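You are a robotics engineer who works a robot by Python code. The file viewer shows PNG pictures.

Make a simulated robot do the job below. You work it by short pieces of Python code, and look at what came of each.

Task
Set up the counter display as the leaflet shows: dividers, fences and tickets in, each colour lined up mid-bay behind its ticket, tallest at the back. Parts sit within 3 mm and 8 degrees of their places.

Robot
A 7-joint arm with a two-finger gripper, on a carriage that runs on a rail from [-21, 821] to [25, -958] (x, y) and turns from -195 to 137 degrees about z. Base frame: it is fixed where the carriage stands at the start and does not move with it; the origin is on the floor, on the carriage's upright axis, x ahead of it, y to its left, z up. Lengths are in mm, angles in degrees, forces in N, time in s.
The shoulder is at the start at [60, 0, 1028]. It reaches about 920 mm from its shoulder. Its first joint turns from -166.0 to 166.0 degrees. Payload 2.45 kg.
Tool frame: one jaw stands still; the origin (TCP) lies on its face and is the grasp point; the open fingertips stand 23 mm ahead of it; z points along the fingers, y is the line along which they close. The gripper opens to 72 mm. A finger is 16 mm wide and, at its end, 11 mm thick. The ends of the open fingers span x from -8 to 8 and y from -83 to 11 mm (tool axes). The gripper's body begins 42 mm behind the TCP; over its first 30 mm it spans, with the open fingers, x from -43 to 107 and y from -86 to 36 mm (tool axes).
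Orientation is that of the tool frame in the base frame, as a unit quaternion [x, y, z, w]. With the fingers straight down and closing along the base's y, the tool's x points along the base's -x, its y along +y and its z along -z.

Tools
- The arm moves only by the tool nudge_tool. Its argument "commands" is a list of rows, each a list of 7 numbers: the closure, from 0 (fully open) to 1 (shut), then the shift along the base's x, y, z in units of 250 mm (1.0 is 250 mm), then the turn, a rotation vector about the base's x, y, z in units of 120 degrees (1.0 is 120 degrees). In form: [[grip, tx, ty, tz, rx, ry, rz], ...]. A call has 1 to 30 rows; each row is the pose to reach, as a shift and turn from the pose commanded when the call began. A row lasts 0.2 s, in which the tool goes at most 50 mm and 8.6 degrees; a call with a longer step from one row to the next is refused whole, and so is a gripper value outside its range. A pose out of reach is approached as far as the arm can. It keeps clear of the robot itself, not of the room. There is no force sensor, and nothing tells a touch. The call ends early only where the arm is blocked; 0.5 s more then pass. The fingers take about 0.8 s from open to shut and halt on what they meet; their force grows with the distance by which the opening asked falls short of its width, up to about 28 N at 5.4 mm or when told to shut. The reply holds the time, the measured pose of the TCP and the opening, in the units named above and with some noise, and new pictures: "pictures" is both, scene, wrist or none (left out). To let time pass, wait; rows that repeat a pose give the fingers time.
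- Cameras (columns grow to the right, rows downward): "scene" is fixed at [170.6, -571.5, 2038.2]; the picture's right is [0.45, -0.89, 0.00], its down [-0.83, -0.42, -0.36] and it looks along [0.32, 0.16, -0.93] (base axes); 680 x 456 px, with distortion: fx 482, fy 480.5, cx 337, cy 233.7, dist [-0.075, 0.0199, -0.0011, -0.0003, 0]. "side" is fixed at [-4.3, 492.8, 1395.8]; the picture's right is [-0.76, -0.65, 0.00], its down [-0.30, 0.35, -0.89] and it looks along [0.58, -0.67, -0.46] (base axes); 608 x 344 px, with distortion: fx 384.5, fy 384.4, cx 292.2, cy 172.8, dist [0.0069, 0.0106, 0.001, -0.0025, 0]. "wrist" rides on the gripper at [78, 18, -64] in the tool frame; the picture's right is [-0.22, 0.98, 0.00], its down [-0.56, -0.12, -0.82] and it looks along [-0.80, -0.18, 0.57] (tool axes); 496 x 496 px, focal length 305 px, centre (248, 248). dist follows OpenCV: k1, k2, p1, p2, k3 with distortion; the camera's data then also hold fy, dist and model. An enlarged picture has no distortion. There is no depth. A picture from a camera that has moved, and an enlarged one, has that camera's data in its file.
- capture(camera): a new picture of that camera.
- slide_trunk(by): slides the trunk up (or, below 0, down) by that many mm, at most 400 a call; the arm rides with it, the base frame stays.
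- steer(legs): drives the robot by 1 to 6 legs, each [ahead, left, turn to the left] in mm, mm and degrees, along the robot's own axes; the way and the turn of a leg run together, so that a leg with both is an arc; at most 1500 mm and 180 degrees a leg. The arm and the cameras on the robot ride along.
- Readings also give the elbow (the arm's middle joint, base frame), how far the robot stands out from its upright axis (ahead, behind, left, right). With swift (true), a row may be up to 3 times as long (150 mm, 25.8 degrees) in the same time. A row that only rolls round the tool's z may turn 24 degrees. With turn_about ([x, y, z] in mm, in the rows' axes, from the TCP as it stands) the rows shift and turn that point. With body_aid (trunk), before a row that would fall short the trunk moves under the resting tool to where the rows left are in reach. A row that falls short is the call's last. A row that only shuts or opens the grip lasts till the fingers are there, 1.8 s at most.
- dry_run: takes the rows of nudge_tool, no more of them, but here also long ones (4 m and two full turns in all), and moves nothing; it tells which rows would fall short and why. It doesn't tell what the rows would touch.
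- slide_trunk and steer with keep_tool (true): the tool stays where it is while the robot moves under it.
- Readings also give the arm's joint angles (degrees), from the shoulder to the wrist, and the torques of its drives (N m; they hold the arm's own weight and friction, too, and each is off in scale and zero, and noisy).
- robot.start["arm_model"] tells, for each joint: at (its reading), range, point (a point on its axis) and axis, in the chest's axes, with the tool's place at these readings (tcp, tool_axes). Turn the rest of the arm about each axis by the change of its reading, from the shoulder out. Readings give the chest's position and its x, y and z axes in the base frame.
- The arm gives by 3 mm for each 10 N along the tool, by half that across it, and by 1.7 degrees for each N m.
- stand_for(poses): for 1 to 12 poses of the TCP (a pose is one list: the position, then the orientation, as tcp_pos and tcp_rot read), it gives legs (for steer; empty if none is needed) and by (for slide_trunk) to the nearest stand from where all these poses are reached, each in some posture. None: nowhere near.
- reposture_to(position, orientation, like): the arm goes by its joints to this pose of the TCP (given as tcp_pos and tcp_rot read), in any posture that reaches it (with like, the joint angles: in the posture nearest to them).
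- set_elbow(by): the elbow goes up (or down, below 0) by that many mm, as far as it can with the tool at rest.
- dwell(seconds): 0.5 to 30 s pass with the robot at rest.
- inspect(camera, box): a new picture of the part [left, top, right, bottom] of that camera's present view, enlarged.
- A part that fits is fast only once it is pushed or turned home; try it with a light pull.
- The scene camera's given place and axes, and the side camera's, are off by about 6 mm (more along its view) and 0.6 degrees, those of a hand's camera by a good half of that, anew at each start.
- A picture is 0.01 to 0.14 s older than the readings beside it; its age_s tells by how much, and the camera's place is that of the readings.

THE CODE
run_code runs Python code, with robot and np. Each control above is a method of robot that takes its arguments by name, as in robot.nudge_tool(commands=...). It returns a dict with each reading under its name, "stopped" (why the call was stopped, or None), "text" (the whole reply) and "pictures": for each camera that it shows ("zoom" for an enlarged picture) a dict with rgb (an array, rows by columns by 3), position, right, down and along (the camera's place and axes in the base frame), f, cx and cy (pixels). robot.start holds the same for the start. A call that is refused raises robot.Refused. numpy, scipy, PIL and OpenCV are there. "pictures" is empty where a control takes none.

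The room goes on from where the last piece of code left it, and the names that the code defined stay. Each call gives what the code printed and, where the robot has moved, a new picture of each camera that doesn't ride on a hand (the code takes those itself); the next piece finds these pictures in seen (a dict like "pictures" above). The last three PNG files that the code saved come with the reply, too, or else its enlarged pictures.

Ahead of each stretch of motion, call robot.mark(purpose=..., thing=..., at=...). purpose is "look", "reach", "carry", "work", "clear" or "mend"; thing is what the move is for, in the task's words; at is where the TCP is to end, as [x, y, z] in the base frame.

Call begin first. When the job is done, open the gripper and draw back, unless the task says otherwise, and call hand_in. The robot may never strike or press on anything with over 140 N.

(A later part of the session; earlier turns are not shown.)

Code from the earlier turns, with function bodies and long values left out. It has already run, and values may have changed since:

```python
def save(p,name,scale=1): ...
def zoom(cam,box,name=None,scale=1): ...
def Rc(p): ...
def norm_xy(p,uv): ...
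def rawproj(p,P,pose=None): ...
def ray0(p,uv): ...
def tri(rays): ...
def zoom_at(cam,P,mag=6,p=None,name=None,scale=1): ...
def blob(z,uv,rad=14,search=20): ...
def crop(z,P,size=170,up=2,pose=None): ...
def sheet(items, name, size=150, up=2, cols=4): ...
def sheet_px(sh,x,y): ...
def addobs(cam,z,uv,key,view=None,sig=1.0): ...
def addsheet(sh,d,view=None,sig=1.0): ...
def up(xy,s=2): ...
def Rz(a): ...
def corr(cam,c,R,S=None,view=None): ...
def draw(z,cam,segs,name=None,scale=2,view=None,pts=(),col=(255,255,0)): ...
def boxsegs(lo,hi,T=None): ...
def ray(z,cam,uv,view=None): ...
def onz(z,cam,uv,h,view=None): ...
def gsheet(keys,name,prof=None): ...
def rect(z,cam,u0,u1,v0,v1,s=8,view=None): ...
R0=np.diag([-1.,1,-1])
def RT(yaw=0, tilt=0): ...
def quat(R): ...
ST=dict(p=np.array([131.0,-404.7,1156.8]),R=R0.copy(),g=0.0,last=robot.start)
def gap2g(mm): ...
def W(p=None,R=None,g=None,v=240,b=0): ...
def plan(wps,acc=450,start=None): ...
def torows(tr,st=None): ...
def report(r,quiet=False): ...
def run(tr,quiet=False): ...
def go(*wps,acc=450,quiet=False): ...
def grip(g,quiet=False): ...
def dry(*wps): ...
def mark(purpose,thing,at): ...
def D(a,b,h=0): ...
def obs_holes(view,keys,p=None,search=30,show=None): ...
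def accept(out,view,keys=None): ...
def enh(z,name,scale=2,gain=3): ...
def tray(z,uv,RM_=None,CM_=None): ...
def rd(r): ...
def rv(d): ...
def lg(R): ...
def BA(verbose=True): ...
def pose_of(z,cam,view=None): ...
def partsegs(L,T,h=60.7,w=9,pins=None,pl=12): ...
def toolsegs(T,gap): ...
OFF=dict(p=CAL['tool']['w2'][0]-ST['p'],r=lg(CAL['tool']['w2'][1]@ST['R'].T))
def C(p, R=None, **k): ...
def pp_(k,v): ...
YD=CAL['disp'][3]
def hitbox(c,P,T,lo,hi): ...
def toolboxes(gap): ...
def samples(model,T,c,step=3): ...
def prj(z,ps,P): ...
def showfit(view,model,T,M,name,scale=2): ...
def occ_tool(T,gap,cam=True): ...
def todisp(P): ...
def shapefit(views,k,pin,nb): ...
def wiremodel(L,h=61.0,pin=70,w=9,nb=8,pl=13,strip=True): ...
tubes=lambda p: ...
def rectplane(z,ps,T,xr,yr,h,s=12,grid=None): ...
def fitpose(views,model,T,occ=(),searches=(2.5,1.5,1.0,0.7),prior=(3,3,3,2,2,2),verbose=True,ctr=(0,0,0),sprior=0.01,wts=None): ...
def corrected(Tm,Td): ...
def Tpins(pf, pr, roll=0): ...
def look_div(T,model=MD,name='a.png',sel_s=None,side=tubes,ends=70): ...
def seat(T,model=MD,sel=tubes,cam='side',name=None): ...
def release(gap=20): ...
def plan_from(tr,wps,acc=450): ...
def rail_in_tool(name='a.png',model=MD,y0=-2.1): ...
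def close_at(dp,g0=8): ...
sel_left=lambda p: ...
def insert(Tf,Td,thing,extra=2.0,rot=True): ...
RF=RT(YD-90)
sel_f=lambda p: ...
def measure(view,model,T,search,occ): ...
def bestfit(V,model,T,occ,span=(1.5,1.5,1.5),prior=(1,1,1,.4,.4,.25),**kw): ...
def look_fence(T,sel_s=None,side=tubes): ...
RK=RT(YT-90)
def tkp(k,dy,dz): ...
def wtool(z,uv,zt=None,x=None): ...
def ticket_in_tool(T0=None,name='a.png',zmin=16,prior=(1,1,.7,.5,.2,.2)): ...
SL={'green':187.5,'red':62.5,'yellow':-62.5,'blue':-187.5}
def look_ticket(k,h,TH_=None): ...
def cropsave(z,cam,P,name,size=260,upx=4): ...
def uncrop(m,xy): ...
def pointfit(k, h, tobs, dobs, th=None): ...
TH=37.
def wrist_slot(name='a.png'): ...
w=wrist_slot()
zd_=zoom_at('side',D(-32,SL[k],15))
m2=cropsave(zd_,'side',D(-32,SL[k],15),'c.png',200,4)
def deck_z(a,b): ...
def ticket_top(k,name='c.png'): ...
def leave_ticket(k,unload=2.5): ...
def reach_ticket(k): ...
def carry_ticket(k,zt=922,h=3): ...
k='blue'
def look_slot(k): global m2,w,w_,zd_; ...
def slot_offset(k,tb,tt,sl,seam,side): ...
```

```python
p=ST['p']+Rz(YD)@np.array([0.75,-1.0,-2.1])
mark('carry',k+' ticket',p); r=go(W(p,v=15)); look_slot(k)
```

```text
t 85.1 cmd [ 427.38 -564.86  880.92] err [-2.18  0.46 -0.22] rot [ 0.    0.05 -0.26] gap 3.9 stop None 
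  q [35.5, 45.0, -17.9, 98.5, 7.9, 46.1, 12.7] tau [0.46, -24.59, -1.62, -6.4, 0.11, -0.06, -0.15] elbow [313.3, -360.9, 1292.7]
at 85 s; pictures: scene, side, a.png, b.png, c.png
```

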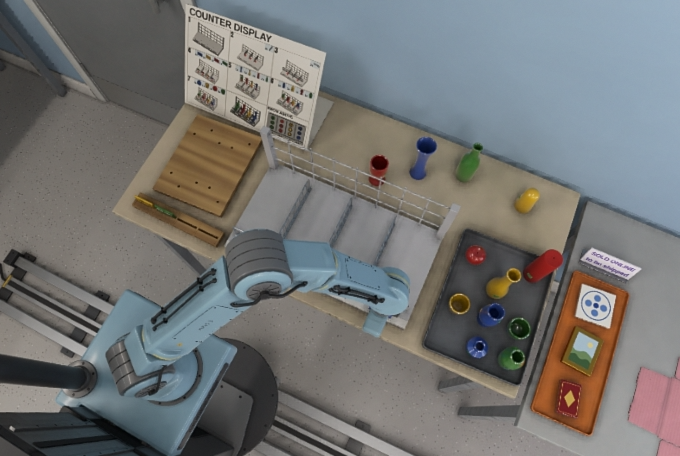

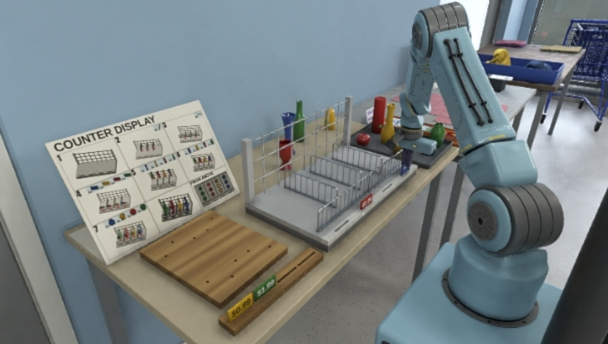

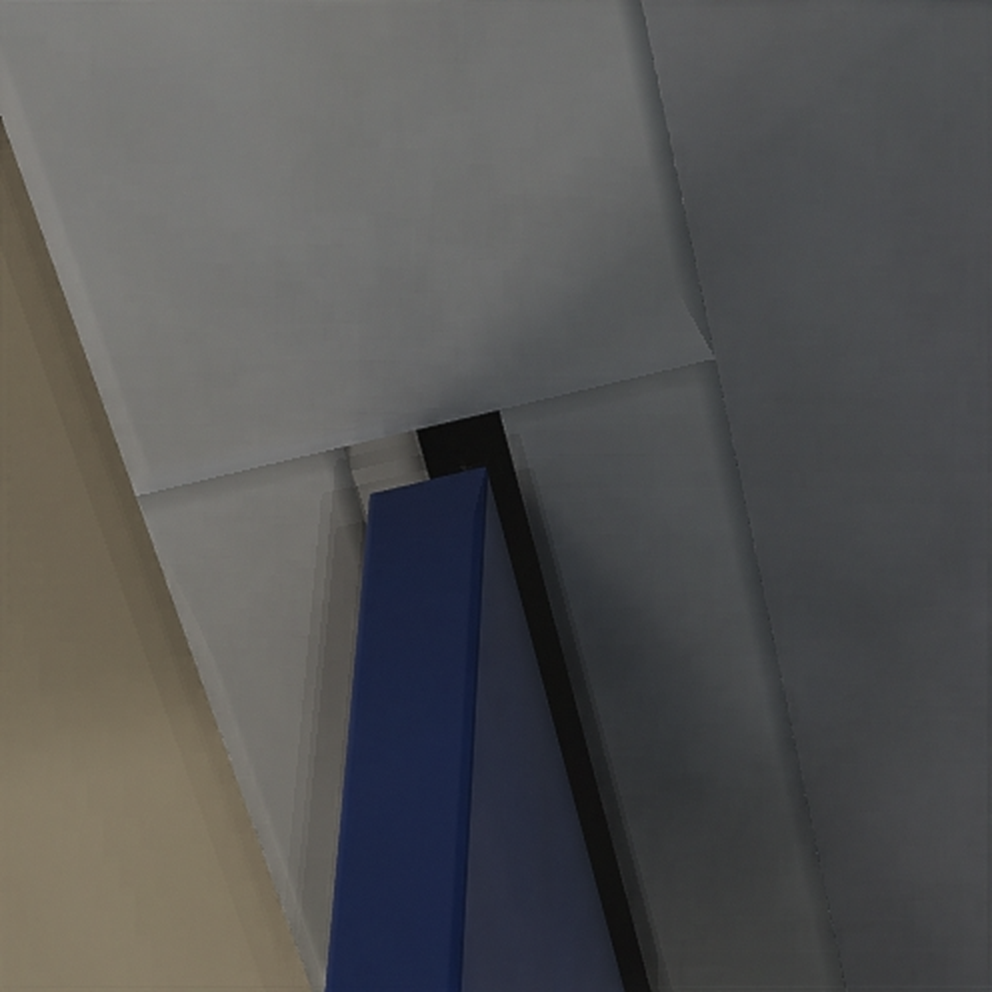

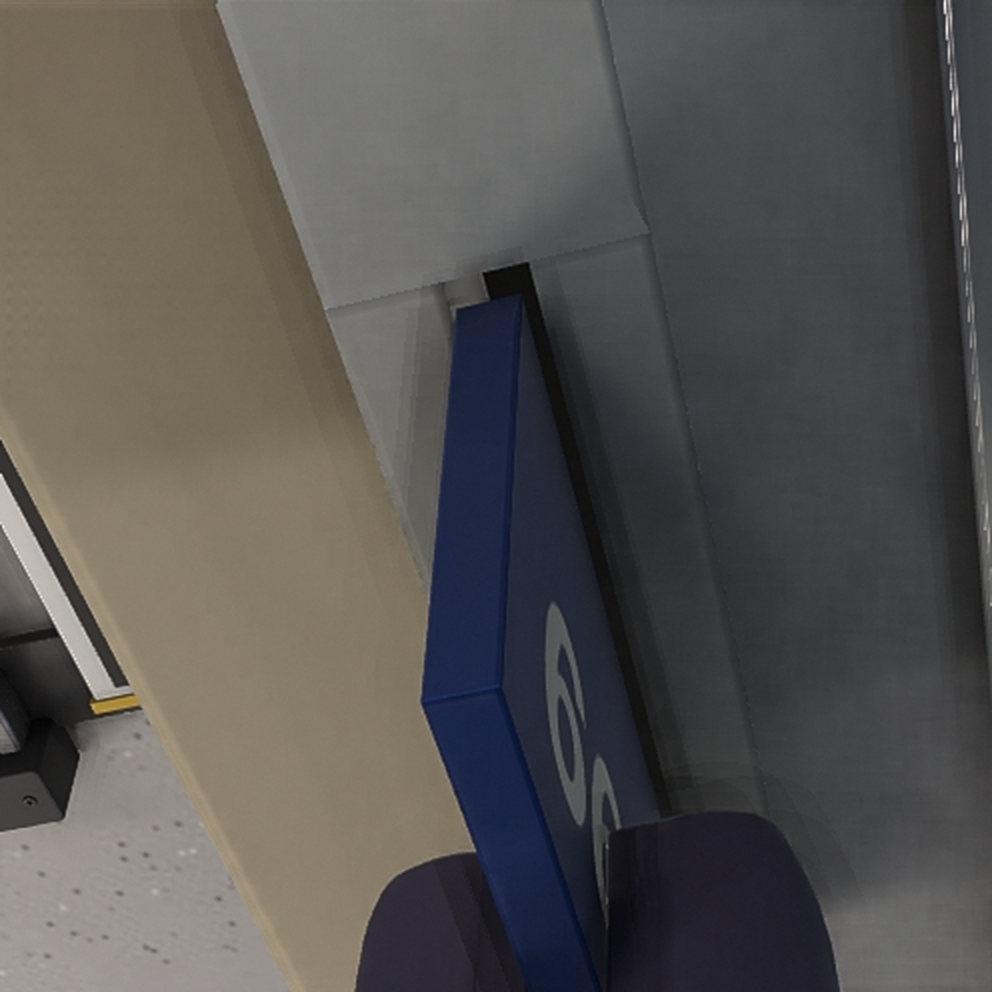

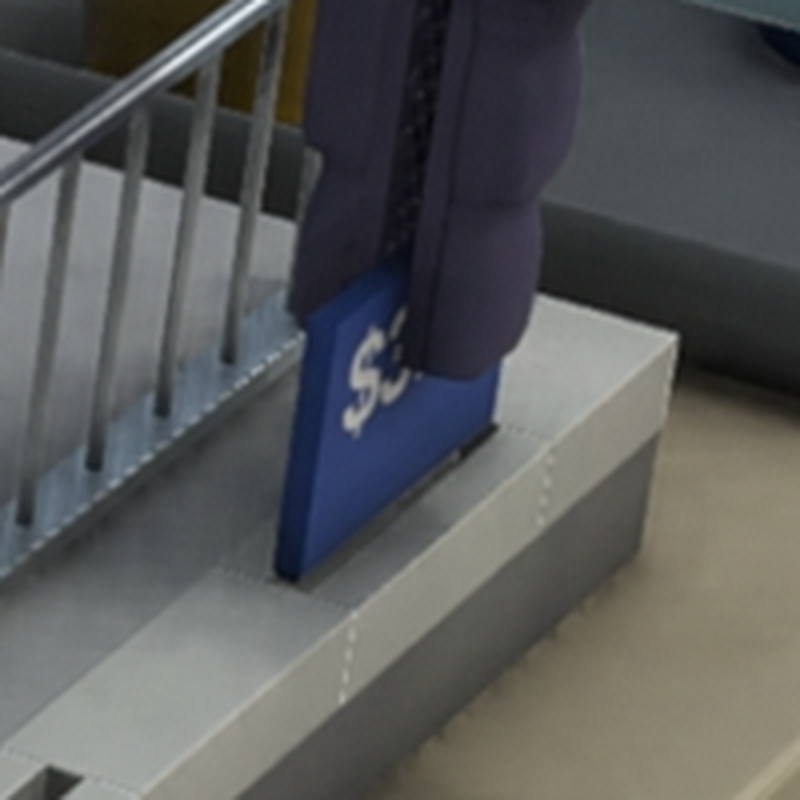

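```python
p=ST['p']+Rz(YD)@np.array([0.05,0,-15.3])
mark('work',k+' ticket',p); r=go(W(p,v=20)); ticket_top(k)
```

```text
t 86.2 cmd [ 427.43 -564.86  865.62] err [-0.63 -0.24  1.48] rot [ 0.    0.05 -0.26] gap 3.9 stop None 
  q [35.7, 46.3, -17.4, 98.8, 8.9, 44.3, 12.9] tau [0.61, -24.72, -1.73, -5.36, 0.1, 0.0, -0.13] elbow [319.1, -365.2, 1282.0]
score 369 [30]
blue bottom [ -30.86 -187.69  -13.56] [-0.02 -0.01 -0.  ]
at 86 s; pictures: scene, side, c.png
```

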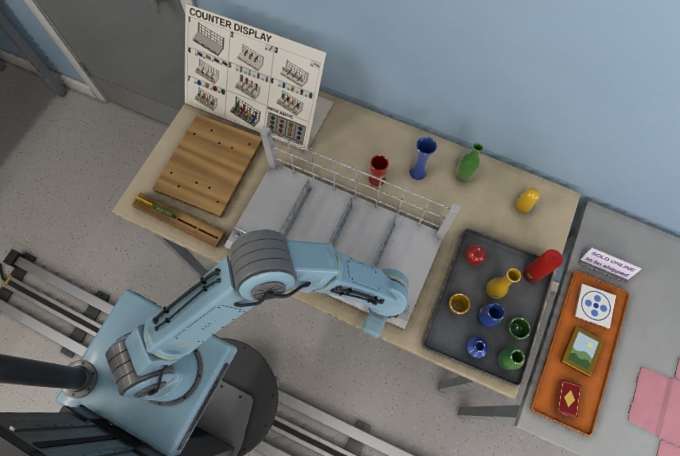

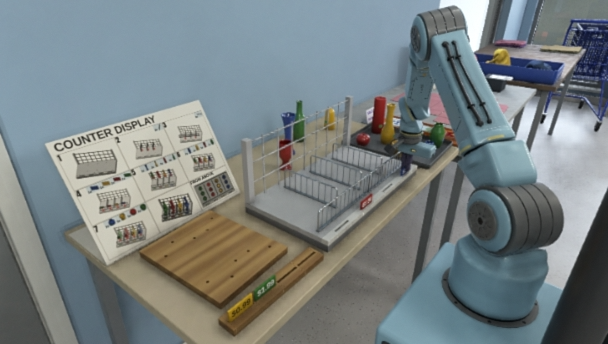

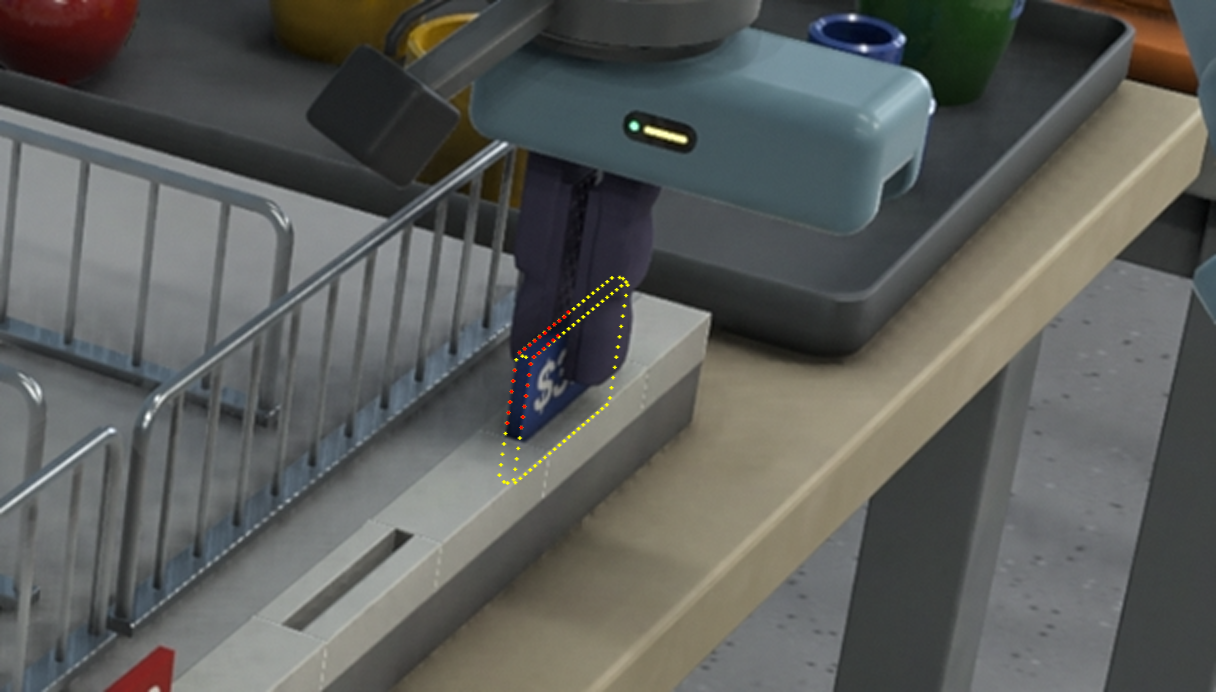

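```python
def leave_ticket(k):
    mark('clear',k+' ticket',ST['p']+[2,0,55]); return grip(gap2g(16),quiet=True)
def reach_ticket(k):
    OFF['p']=np.array([-1.7,-1.0,0.0]); OFF['r']=np.array([0.05,0.1,0.1])
    p0=ST['p'].copy(); mark('reach',k+' ticket',tkp(k,2,0))
    r=go(W(p0+[2,0,10],v=50,b=4),W(p0+[0,0,60],b=18),C(tkp(k,7,72),RK,g=gap2g(18),b=22),C(tkp(k,6,4),v=110,b=2),C(tkp(k,4.0,0),g=gap2g(13),v=30))
    return ticket_in_tool((np.array([0,-3.2,8.5+TH]),R0.copy()),zmin=13,prior=(1,1.5,.15,.5,.2,.2))
leave_ticket('blue'); Tw=reach_ticket('green'); ticket_top('blue')
```

```text
t 92.4 cmd [420.01  83.97 850.  ] err [-1.21 -0.37  0.  ] rot [-0.11  0.1  -0.09] gap 12.7 stop None 
  q [-49.9, 40.2, -18.7, 120.3, 23.1, 27.8, 90.1] tau [0.65, -21.28, -1.75, -4.4, 0.08, 0.18, -0.1] elbow [256.8, 43.2, 1315.9]
score 416 [37]
ticket top centre in tool [-0.79 -2.26  9.01] rot [0.02 0.   0.05]
score 1159 [65]
blue bottom [ -31.   -187.29  -13.45] [ 0.04  0.01 -0.03]
at 92 s; pictures: scene, side, a.png, c.png
```

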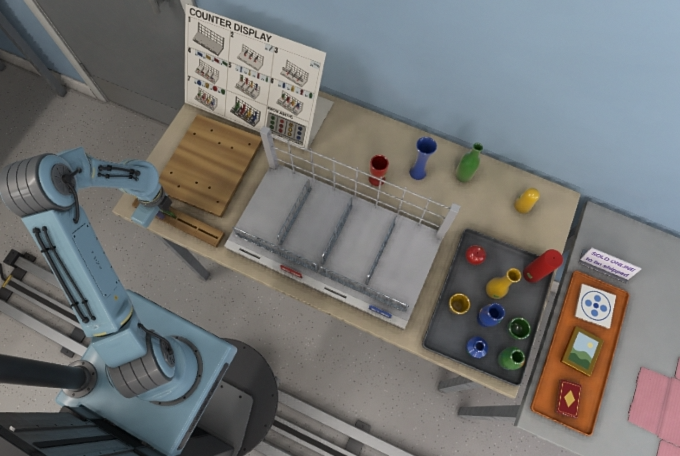

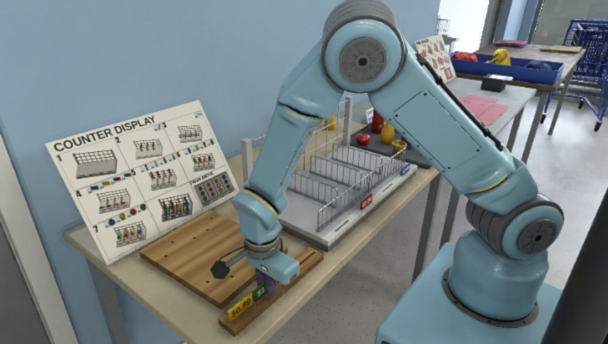

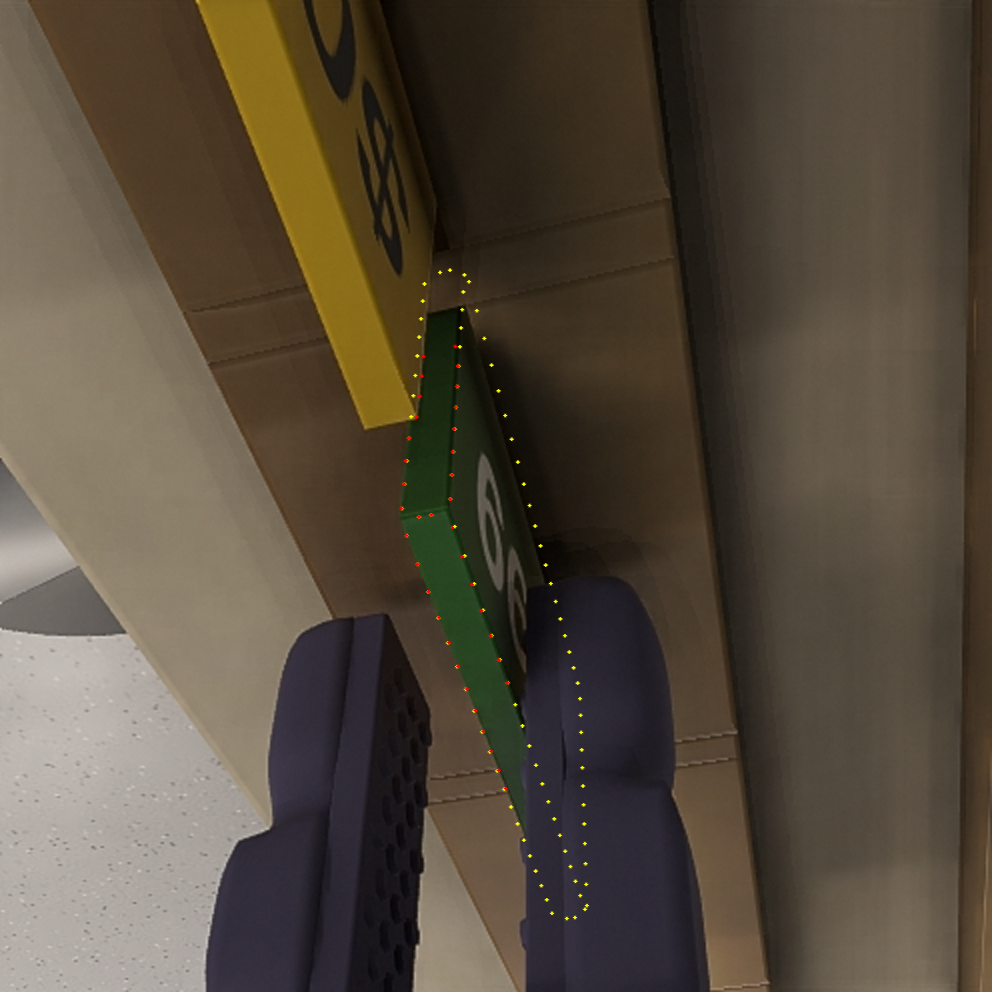

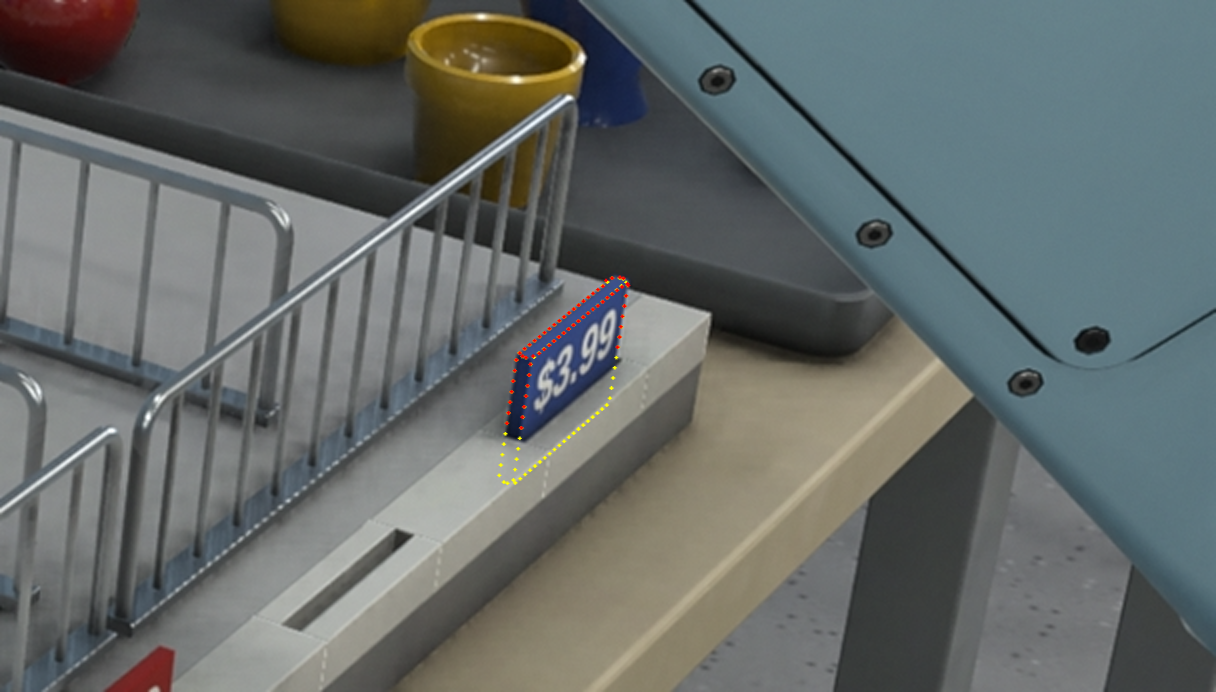

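```python
r=close_at(np.array([-0.9,-0.4,0]),g0=9)
OFF['p']=np.array([-2.5,-0.3,0.3]); OFF['r']=np.array([0.0,0.05,0.0])
k='green'; r=carry_ticket(k,zt=908,h=2.3); look_slot(k)
```

```text
t 93.2 cmd [419.11  83.57 850.  ] err [-0.81  0.63  0.2 ] rot [-0.11  0.1  -0.09] gap 4.0 stop None 
  q [-49.9, 40.1, -18.7, 120.5, 23.2, 27.6, 90.1] tau [0.58, -21.63, -1.87, -4.25, 0.03, 0.16, -0.06] elbow [256.8, 43.2, 1315.9]
t 96.3 cmd [ 417.21 -189.42  882.02] err [ 0.59 -0.68  0.48] rot [ 0.08 -0.03 -0.26] gap 4.0 stop None 
  q [-8.7, 29.4, -14.8, 135.7, 20.5, 19.9, 55.0] tau [0.53, -17.91, -0.68, -3.66, 0.07, 0.14, -0.12] elbow [294.4, -142.4, 1363.6]
at 96 s; pictures: scene, side, a.png, b.png, c.png
```

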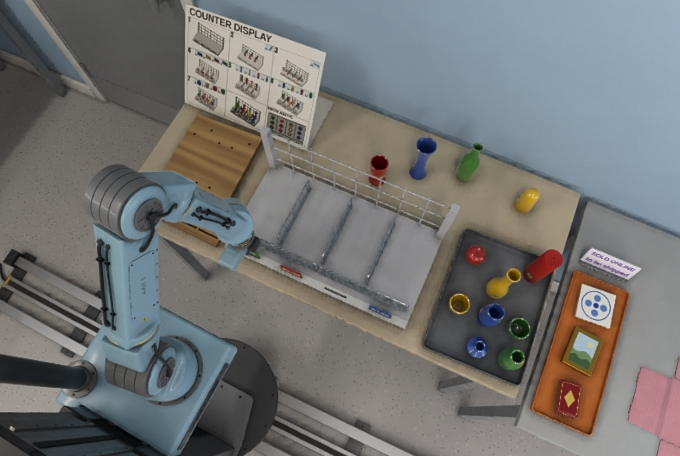

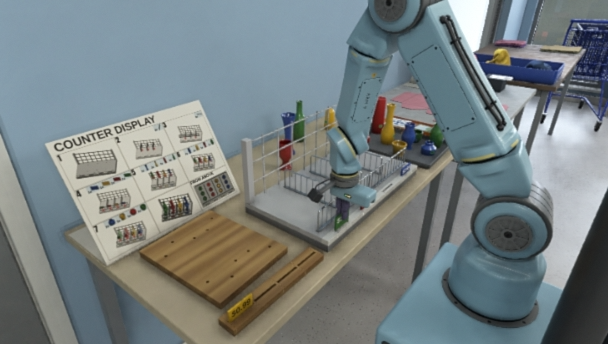

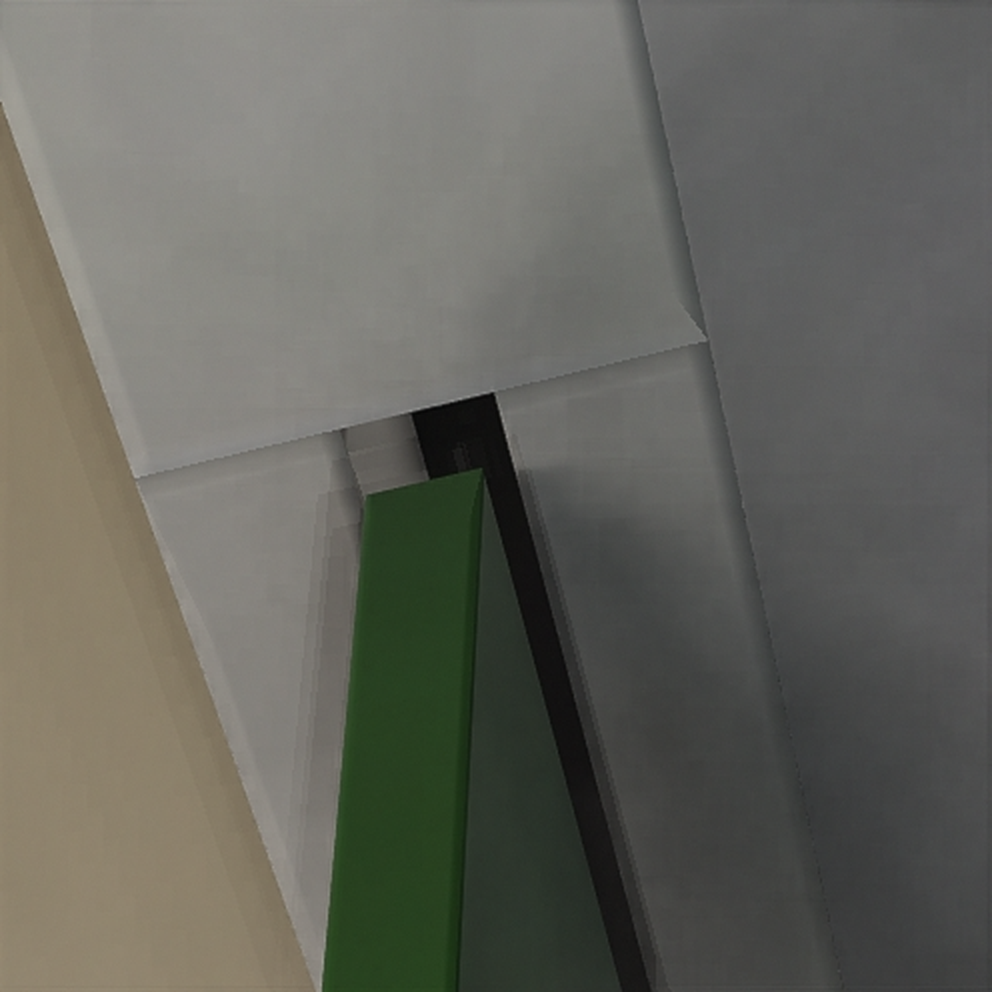

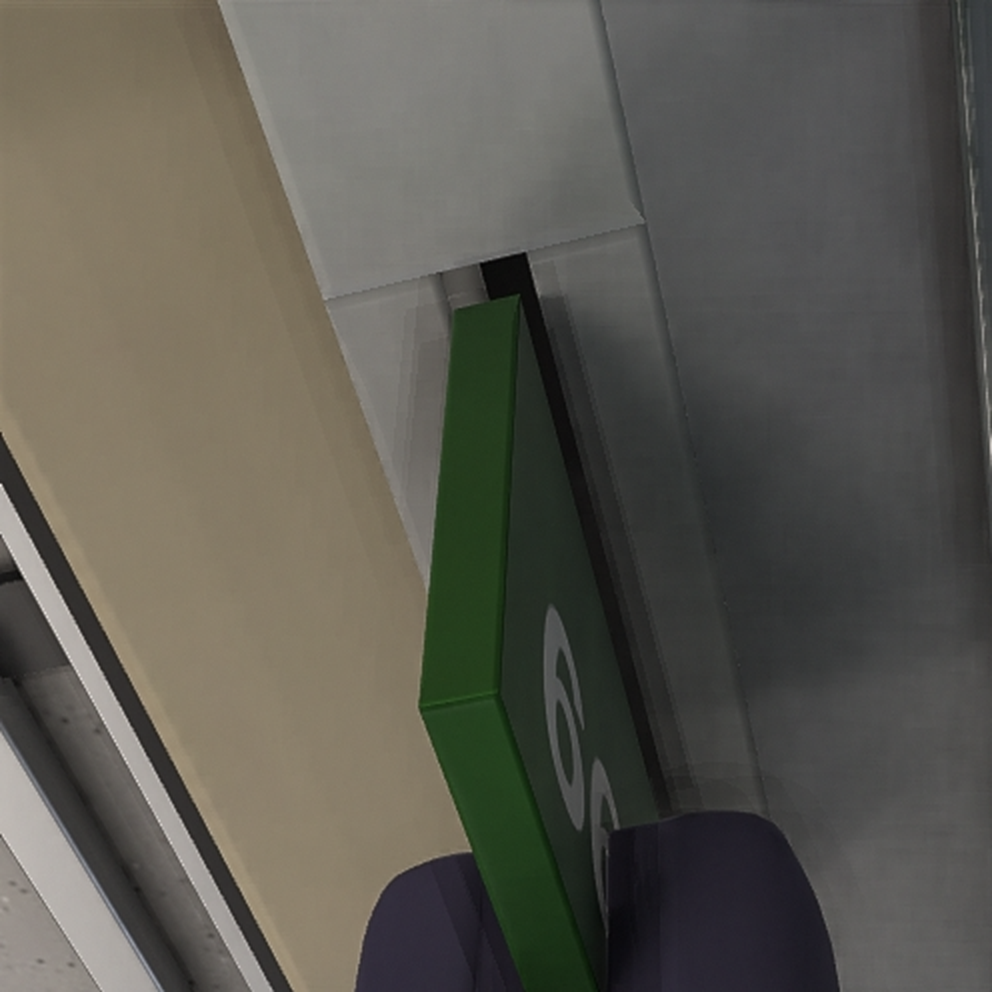

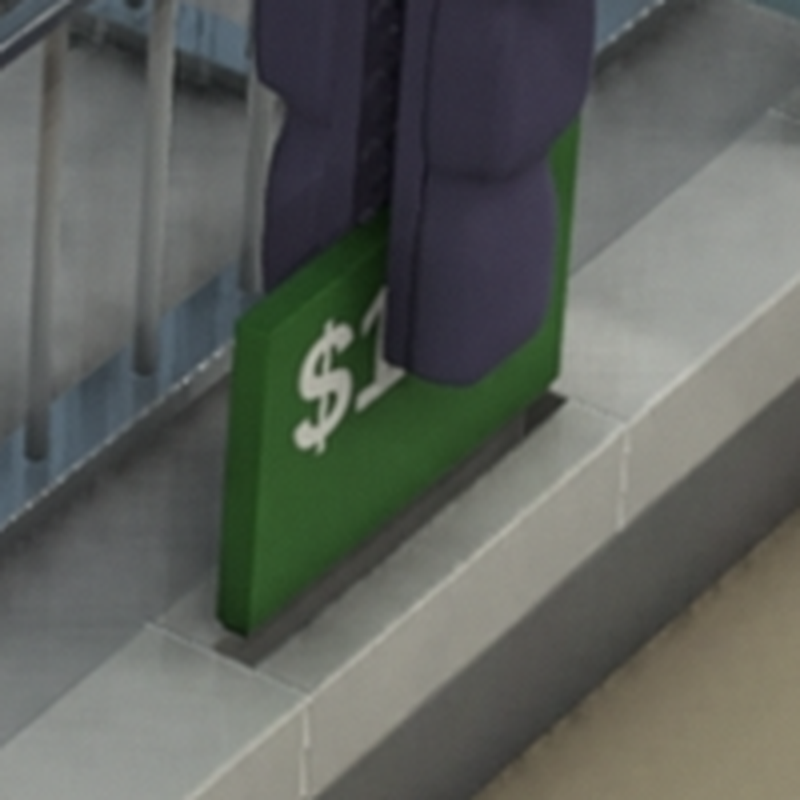

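```python
Tk=slot_offset(k,[(366,495),(484,468)],[(420,708),(500,693)],[(342,429),(494,392)],[(134,478),(708,341)],[(235,322),(266,335),(216,621),(248,638),(559,378)])
```

```text
bottom centre [-31.9  187.63   2.9 ] rot [-0.05  0.03 -0.16] H 36.98 sd [0.13 0.12 0.18] 
tool-read [-3.1  -0.19 -0.15] top in tool [ 0.37 -1.01  8.25] maxres 2.1
deck z (48.44549532689636, array([ 31.01, -11.41,  48.45]), array([31.1 ,  8.62, 48.45]))
to go [-0.15 -0.13 -2.9 ]
at 96 s; pictures: none, as the robot has not moved
```

```python
p=ST['p']+Rz(YD)@np.array([-0.05,-0.1,-16.9])
mark('work',k+' ticket',p); r=go(W(p,v=20)); ticket_top(k)
```

```text
t 97.6 cmd [ 417.16 -189.52  865.12] err [-0.96  0.52  2.08] rot [ 0.08 -0.03 -0.42] gap 4.0 stop None 
  q [-6.8, 31.8, -12.4, 135.9, 22.9, 16.7, 54.4] tau [0.95, -17.19, 0.23, -2.91, 0.24, 0.1, -0.19] elbow [311.1, -145.7, 1352.0]
score 308 [29]
green bottom [-31.82 188.14 -12.83] [-0.01  0.01 -0.02]
at 98 s; pictures: scene, side, c.png
```

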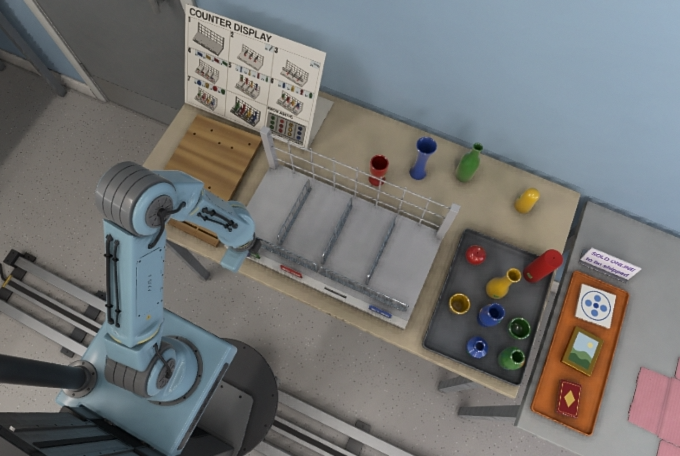

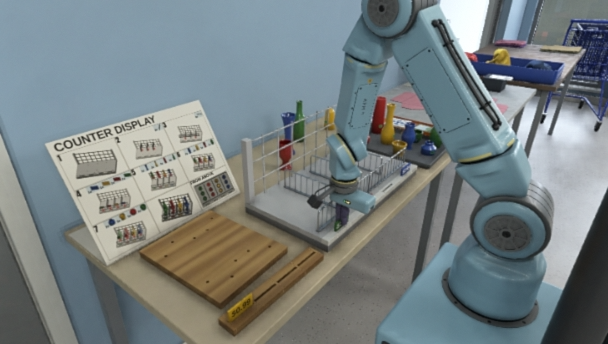

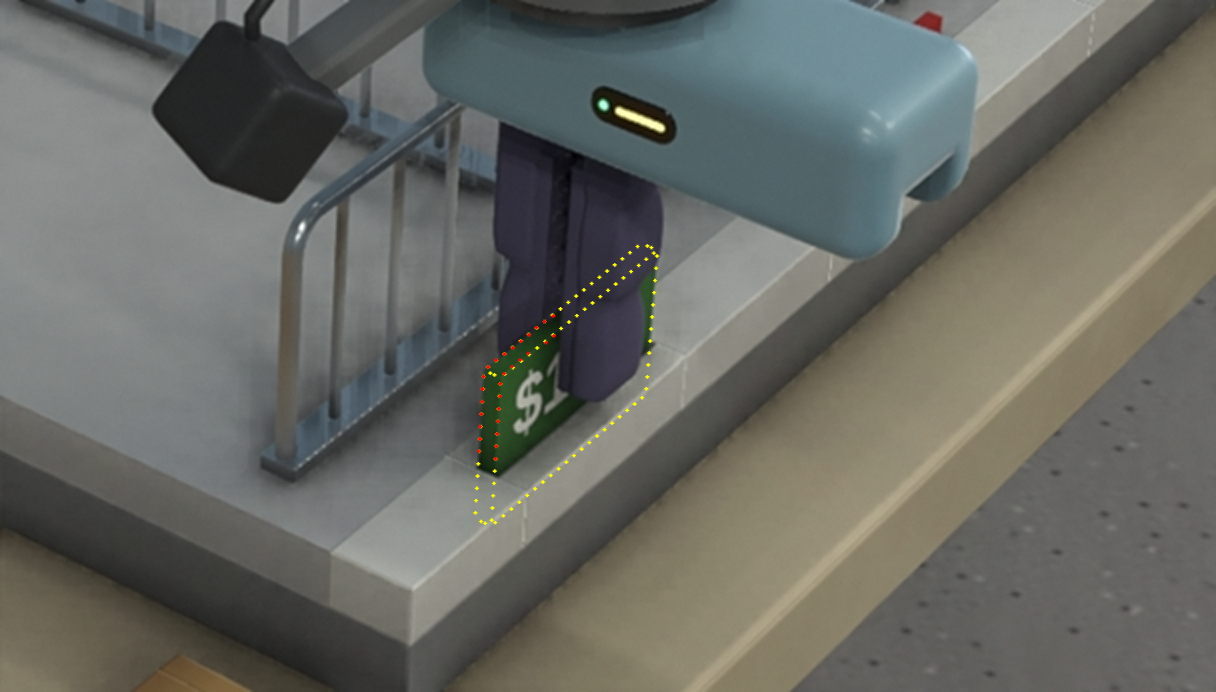

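```python
leave_ticket('green'); Tw=reach_ticket('yellow'); ticket_top('green')
```

```text
t 101.7 cmd [419.7  151.82 850.  ] err [0.   0.78 1.4 ] rot [ 0.05  0.1  -0.25] gap 12.6 stop None 
  q [-56.7, 43.4, -19.9, 111.6, 19.3, 34.5, 98.2] tau [0.71, -23.36, -2.08, -4.62, 0.13, 0.2, -0.11] elbow [242.1, 77.8, 1298.8]
score 779 [39]
ticket top centre in tool [-0.19 -2.89  9.01] rot [-0.03 -0.    0.74]
score 971 [64]
green bottom [-31.52 187.53 -13.48] [ 0.03  0.02 -0.  ]
at 102 s; pictures: scene, side, a.png, c.png
```

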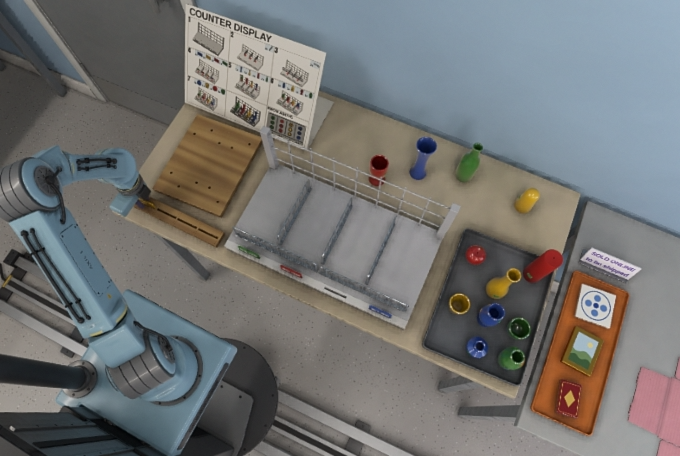

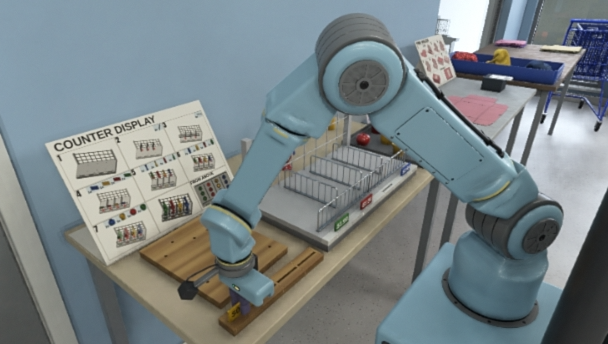

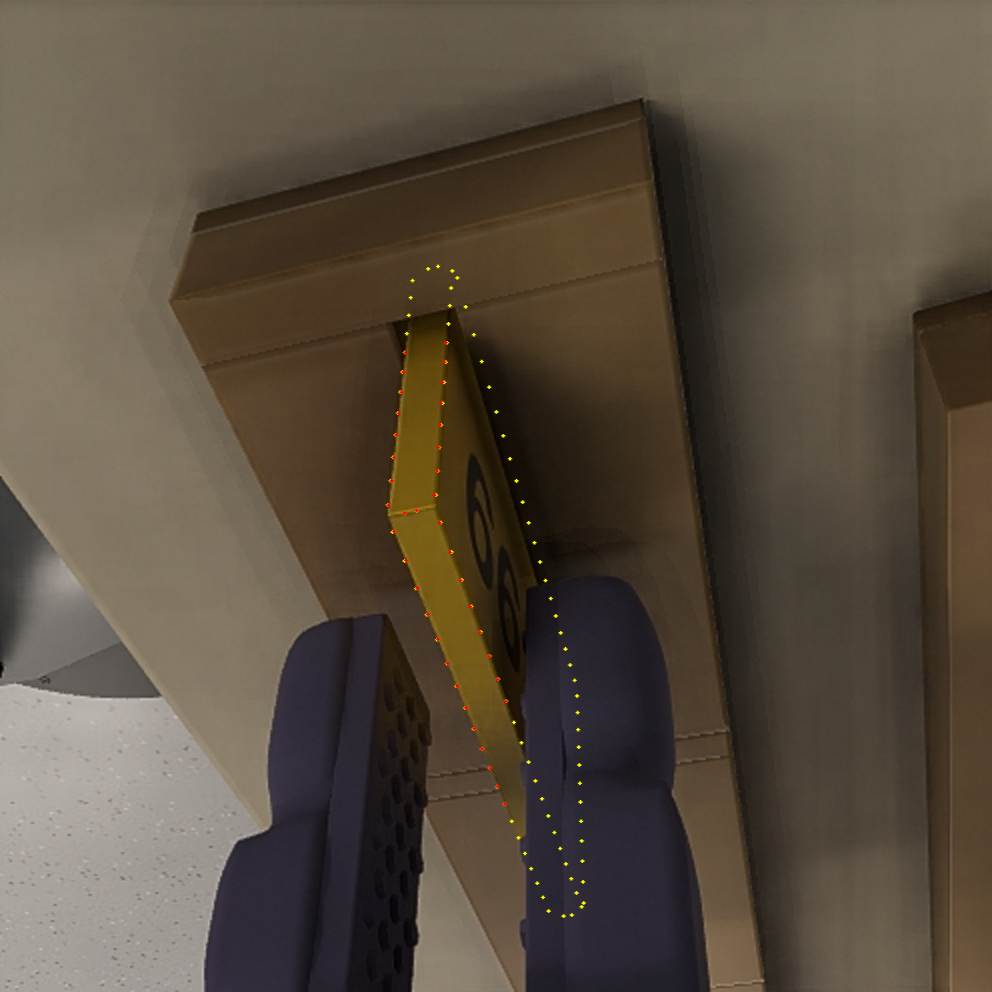

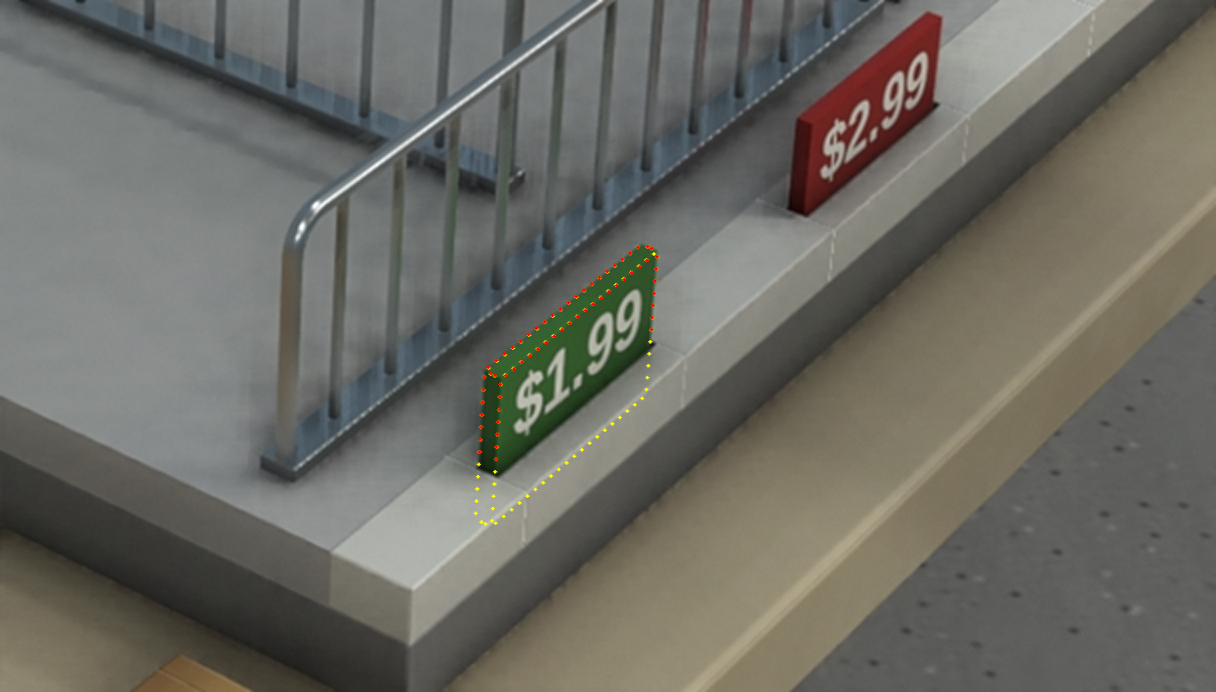

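```python
r=close_at(np.array([-1.5,0.0,0]),g0=9)
OFF['p']=np.array([-2.5,-0.3,0.3]); OFF['r']=np.array([0.0,0.05,-0.1])
k='yellow'; r=carry_ticket(k,zt=926,h=2.0); look_slot(k)
```

```text
t 102.3 cmd [418.2  151.82 850.  ] err [-1.2  -0.32  2.3 ] rot [ 0.05  0.1  -0.25] gap 4.1 stop None 
  q [-56.7, 43.4, -19.8, 111.8, 19.5, 34.2, 98.2] tau [0.29, -23.1, -2.06, -4.79, 0.07, 0.18, -0.12] elbow [242.1, 77.8, 1298.8]
t 107.0 cmd [ 424.01 -439.33  881.72] err [-0.01  0.23  0.28] rot [-0.08  0.13 -0.2 ] gap 4.1 stop None 
  q [23.5, 37.1, -17.7, 117.2, 13.6, 33.5, 22.5] tau [0.49, -22.03, -1.5, -4.54, 0.09, 0.0, -0.1] elbow [310.7, -288.7, 1329.4]
at 107 s; pictures: scene, side, a.png, b.png, c.png
```

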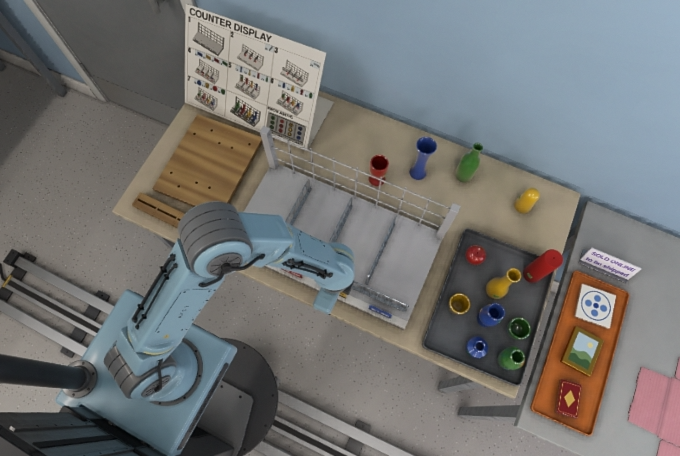

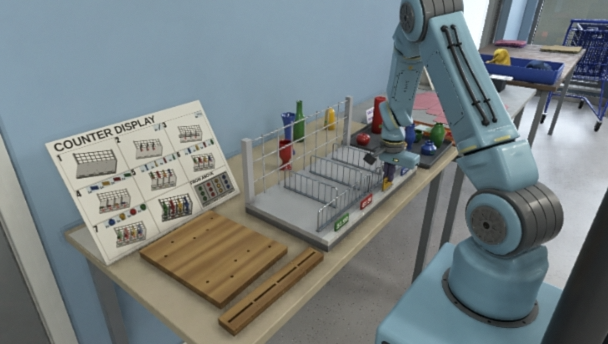

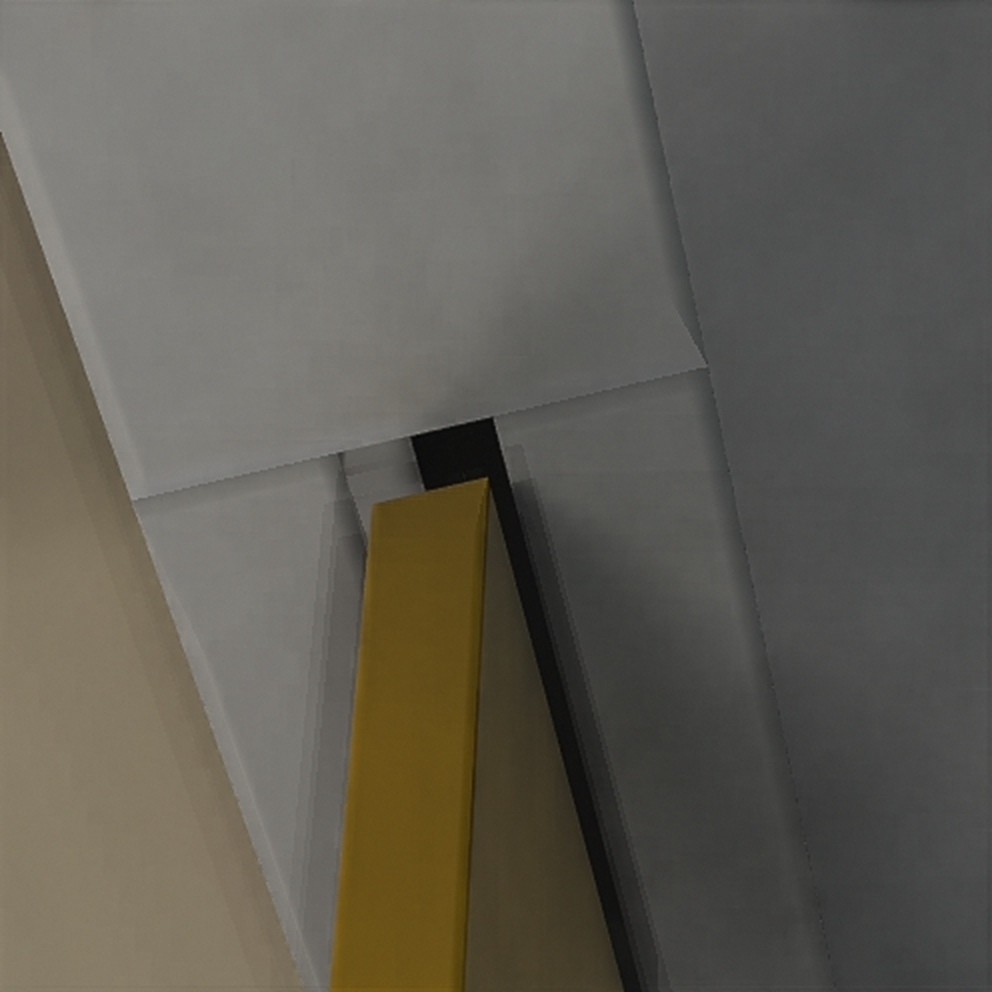

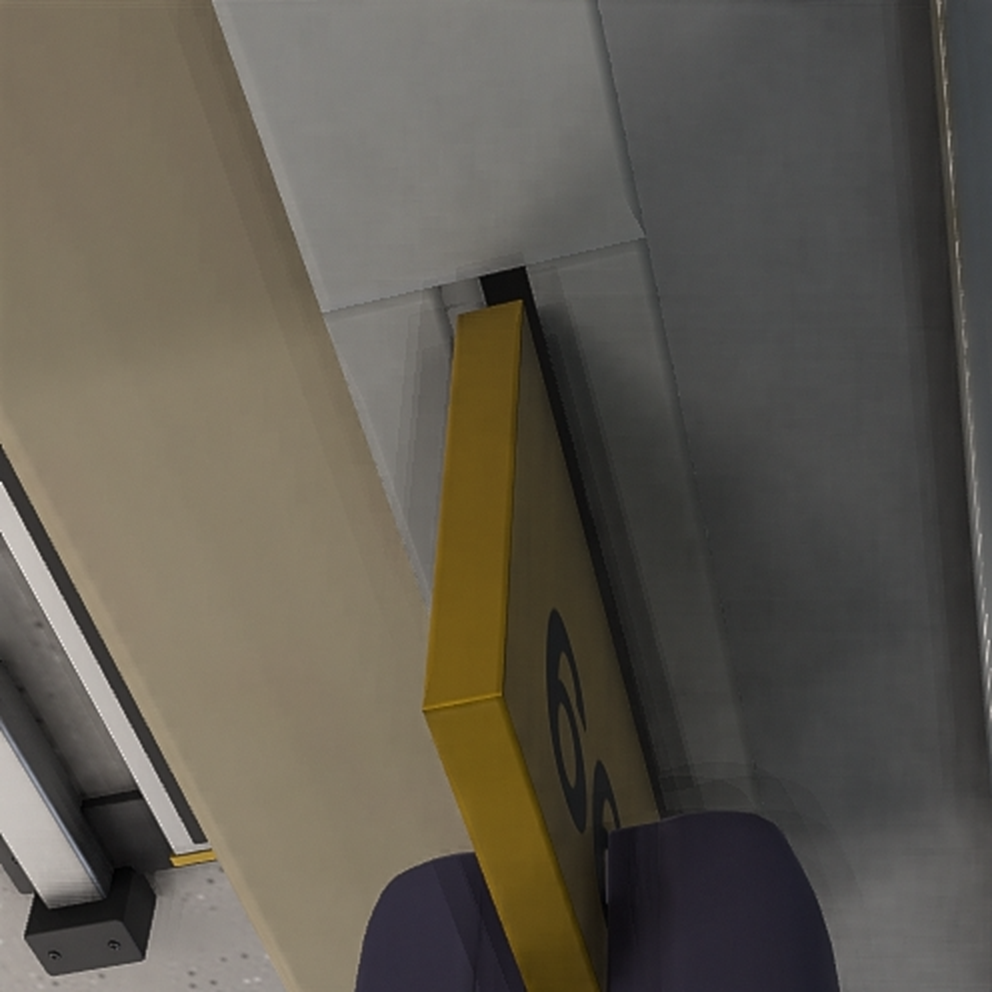

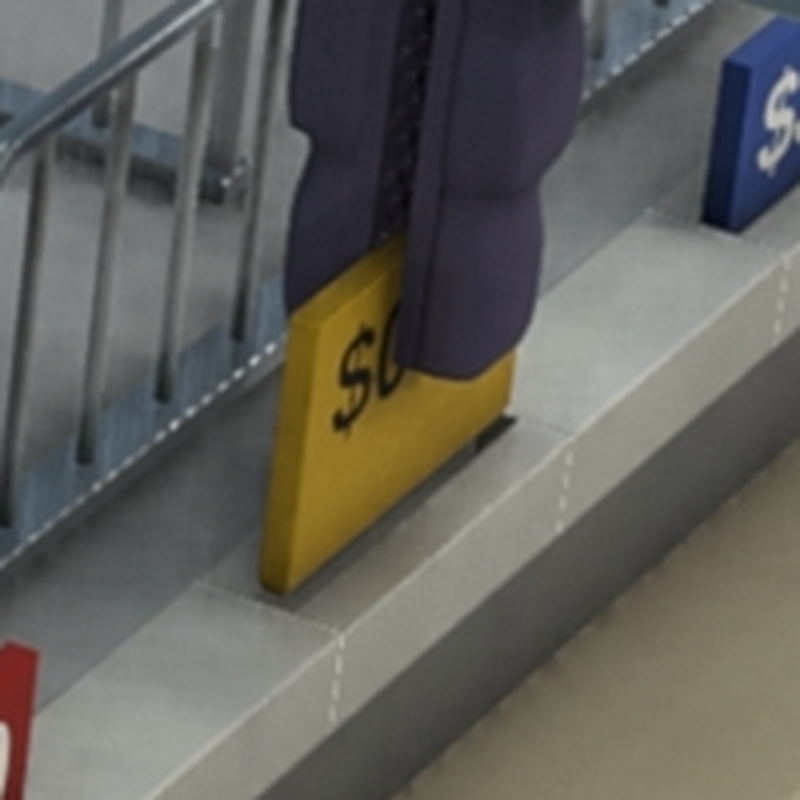

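```python
Tk=slot_offset(k,[(372,504),(489,477)],[(423,711),(503,696)],[(339,453),(493,417)],[(131,500),(709,367)],[(289,318),(314,327),(258,582),(285,596),(510,405)])
e=np.array([-32.05,SL[k],0])-todisp(Tk[0])
if abs(e[:2]).max()<0.6:
    p1=ST['p']+Rz(YD)@np.array([e[0]*0.8,e[1]*0.8,-1.0]); p=p1+[0,0,e[2]+1-14.0]
    mark('work',k+' ticket',p); r=go(W(p1,v=12,b=0.4),W(p,v=20)); ticket_top(k)
```

```text
bottom centre [-31.69 -62.59   1.75] rot [-0.23 -0.36 -0.01] H 36.96 sd [0.14 0.11 0.18] 
tool-read [-2.22 -0.79 -0.85] top in tool [ 0.13 -0.94  8.22] maxres 2.9
deck z (47.20367893333616, array([ 30.91, -11.44,  47.2 ]), array([30.87,  8.59, 47.2 ]))
to go [-0.36  0.09 -1.75]
t 108.3 cmd [ 423.71 -439.27  865.98] err [0.19 0.37 1.72] rot [-0.08  0.13 -0.2 ] gap 4.1 stop None 
  q [24.3, 38.7, -16.6, 117.4, 15.1, 31.3, 22.3] tau [0.04, -21.39, -1.81, -4.56, 0.09, 0.07, -0.06] elbow [317.0, -295.2, 1321.0]
score 420 [31]
yellow bottom [-31.   -62.29 -13.23] [-0.02  0.01 -0.02]
at 108 s; pictures: scene, side, c.png
```

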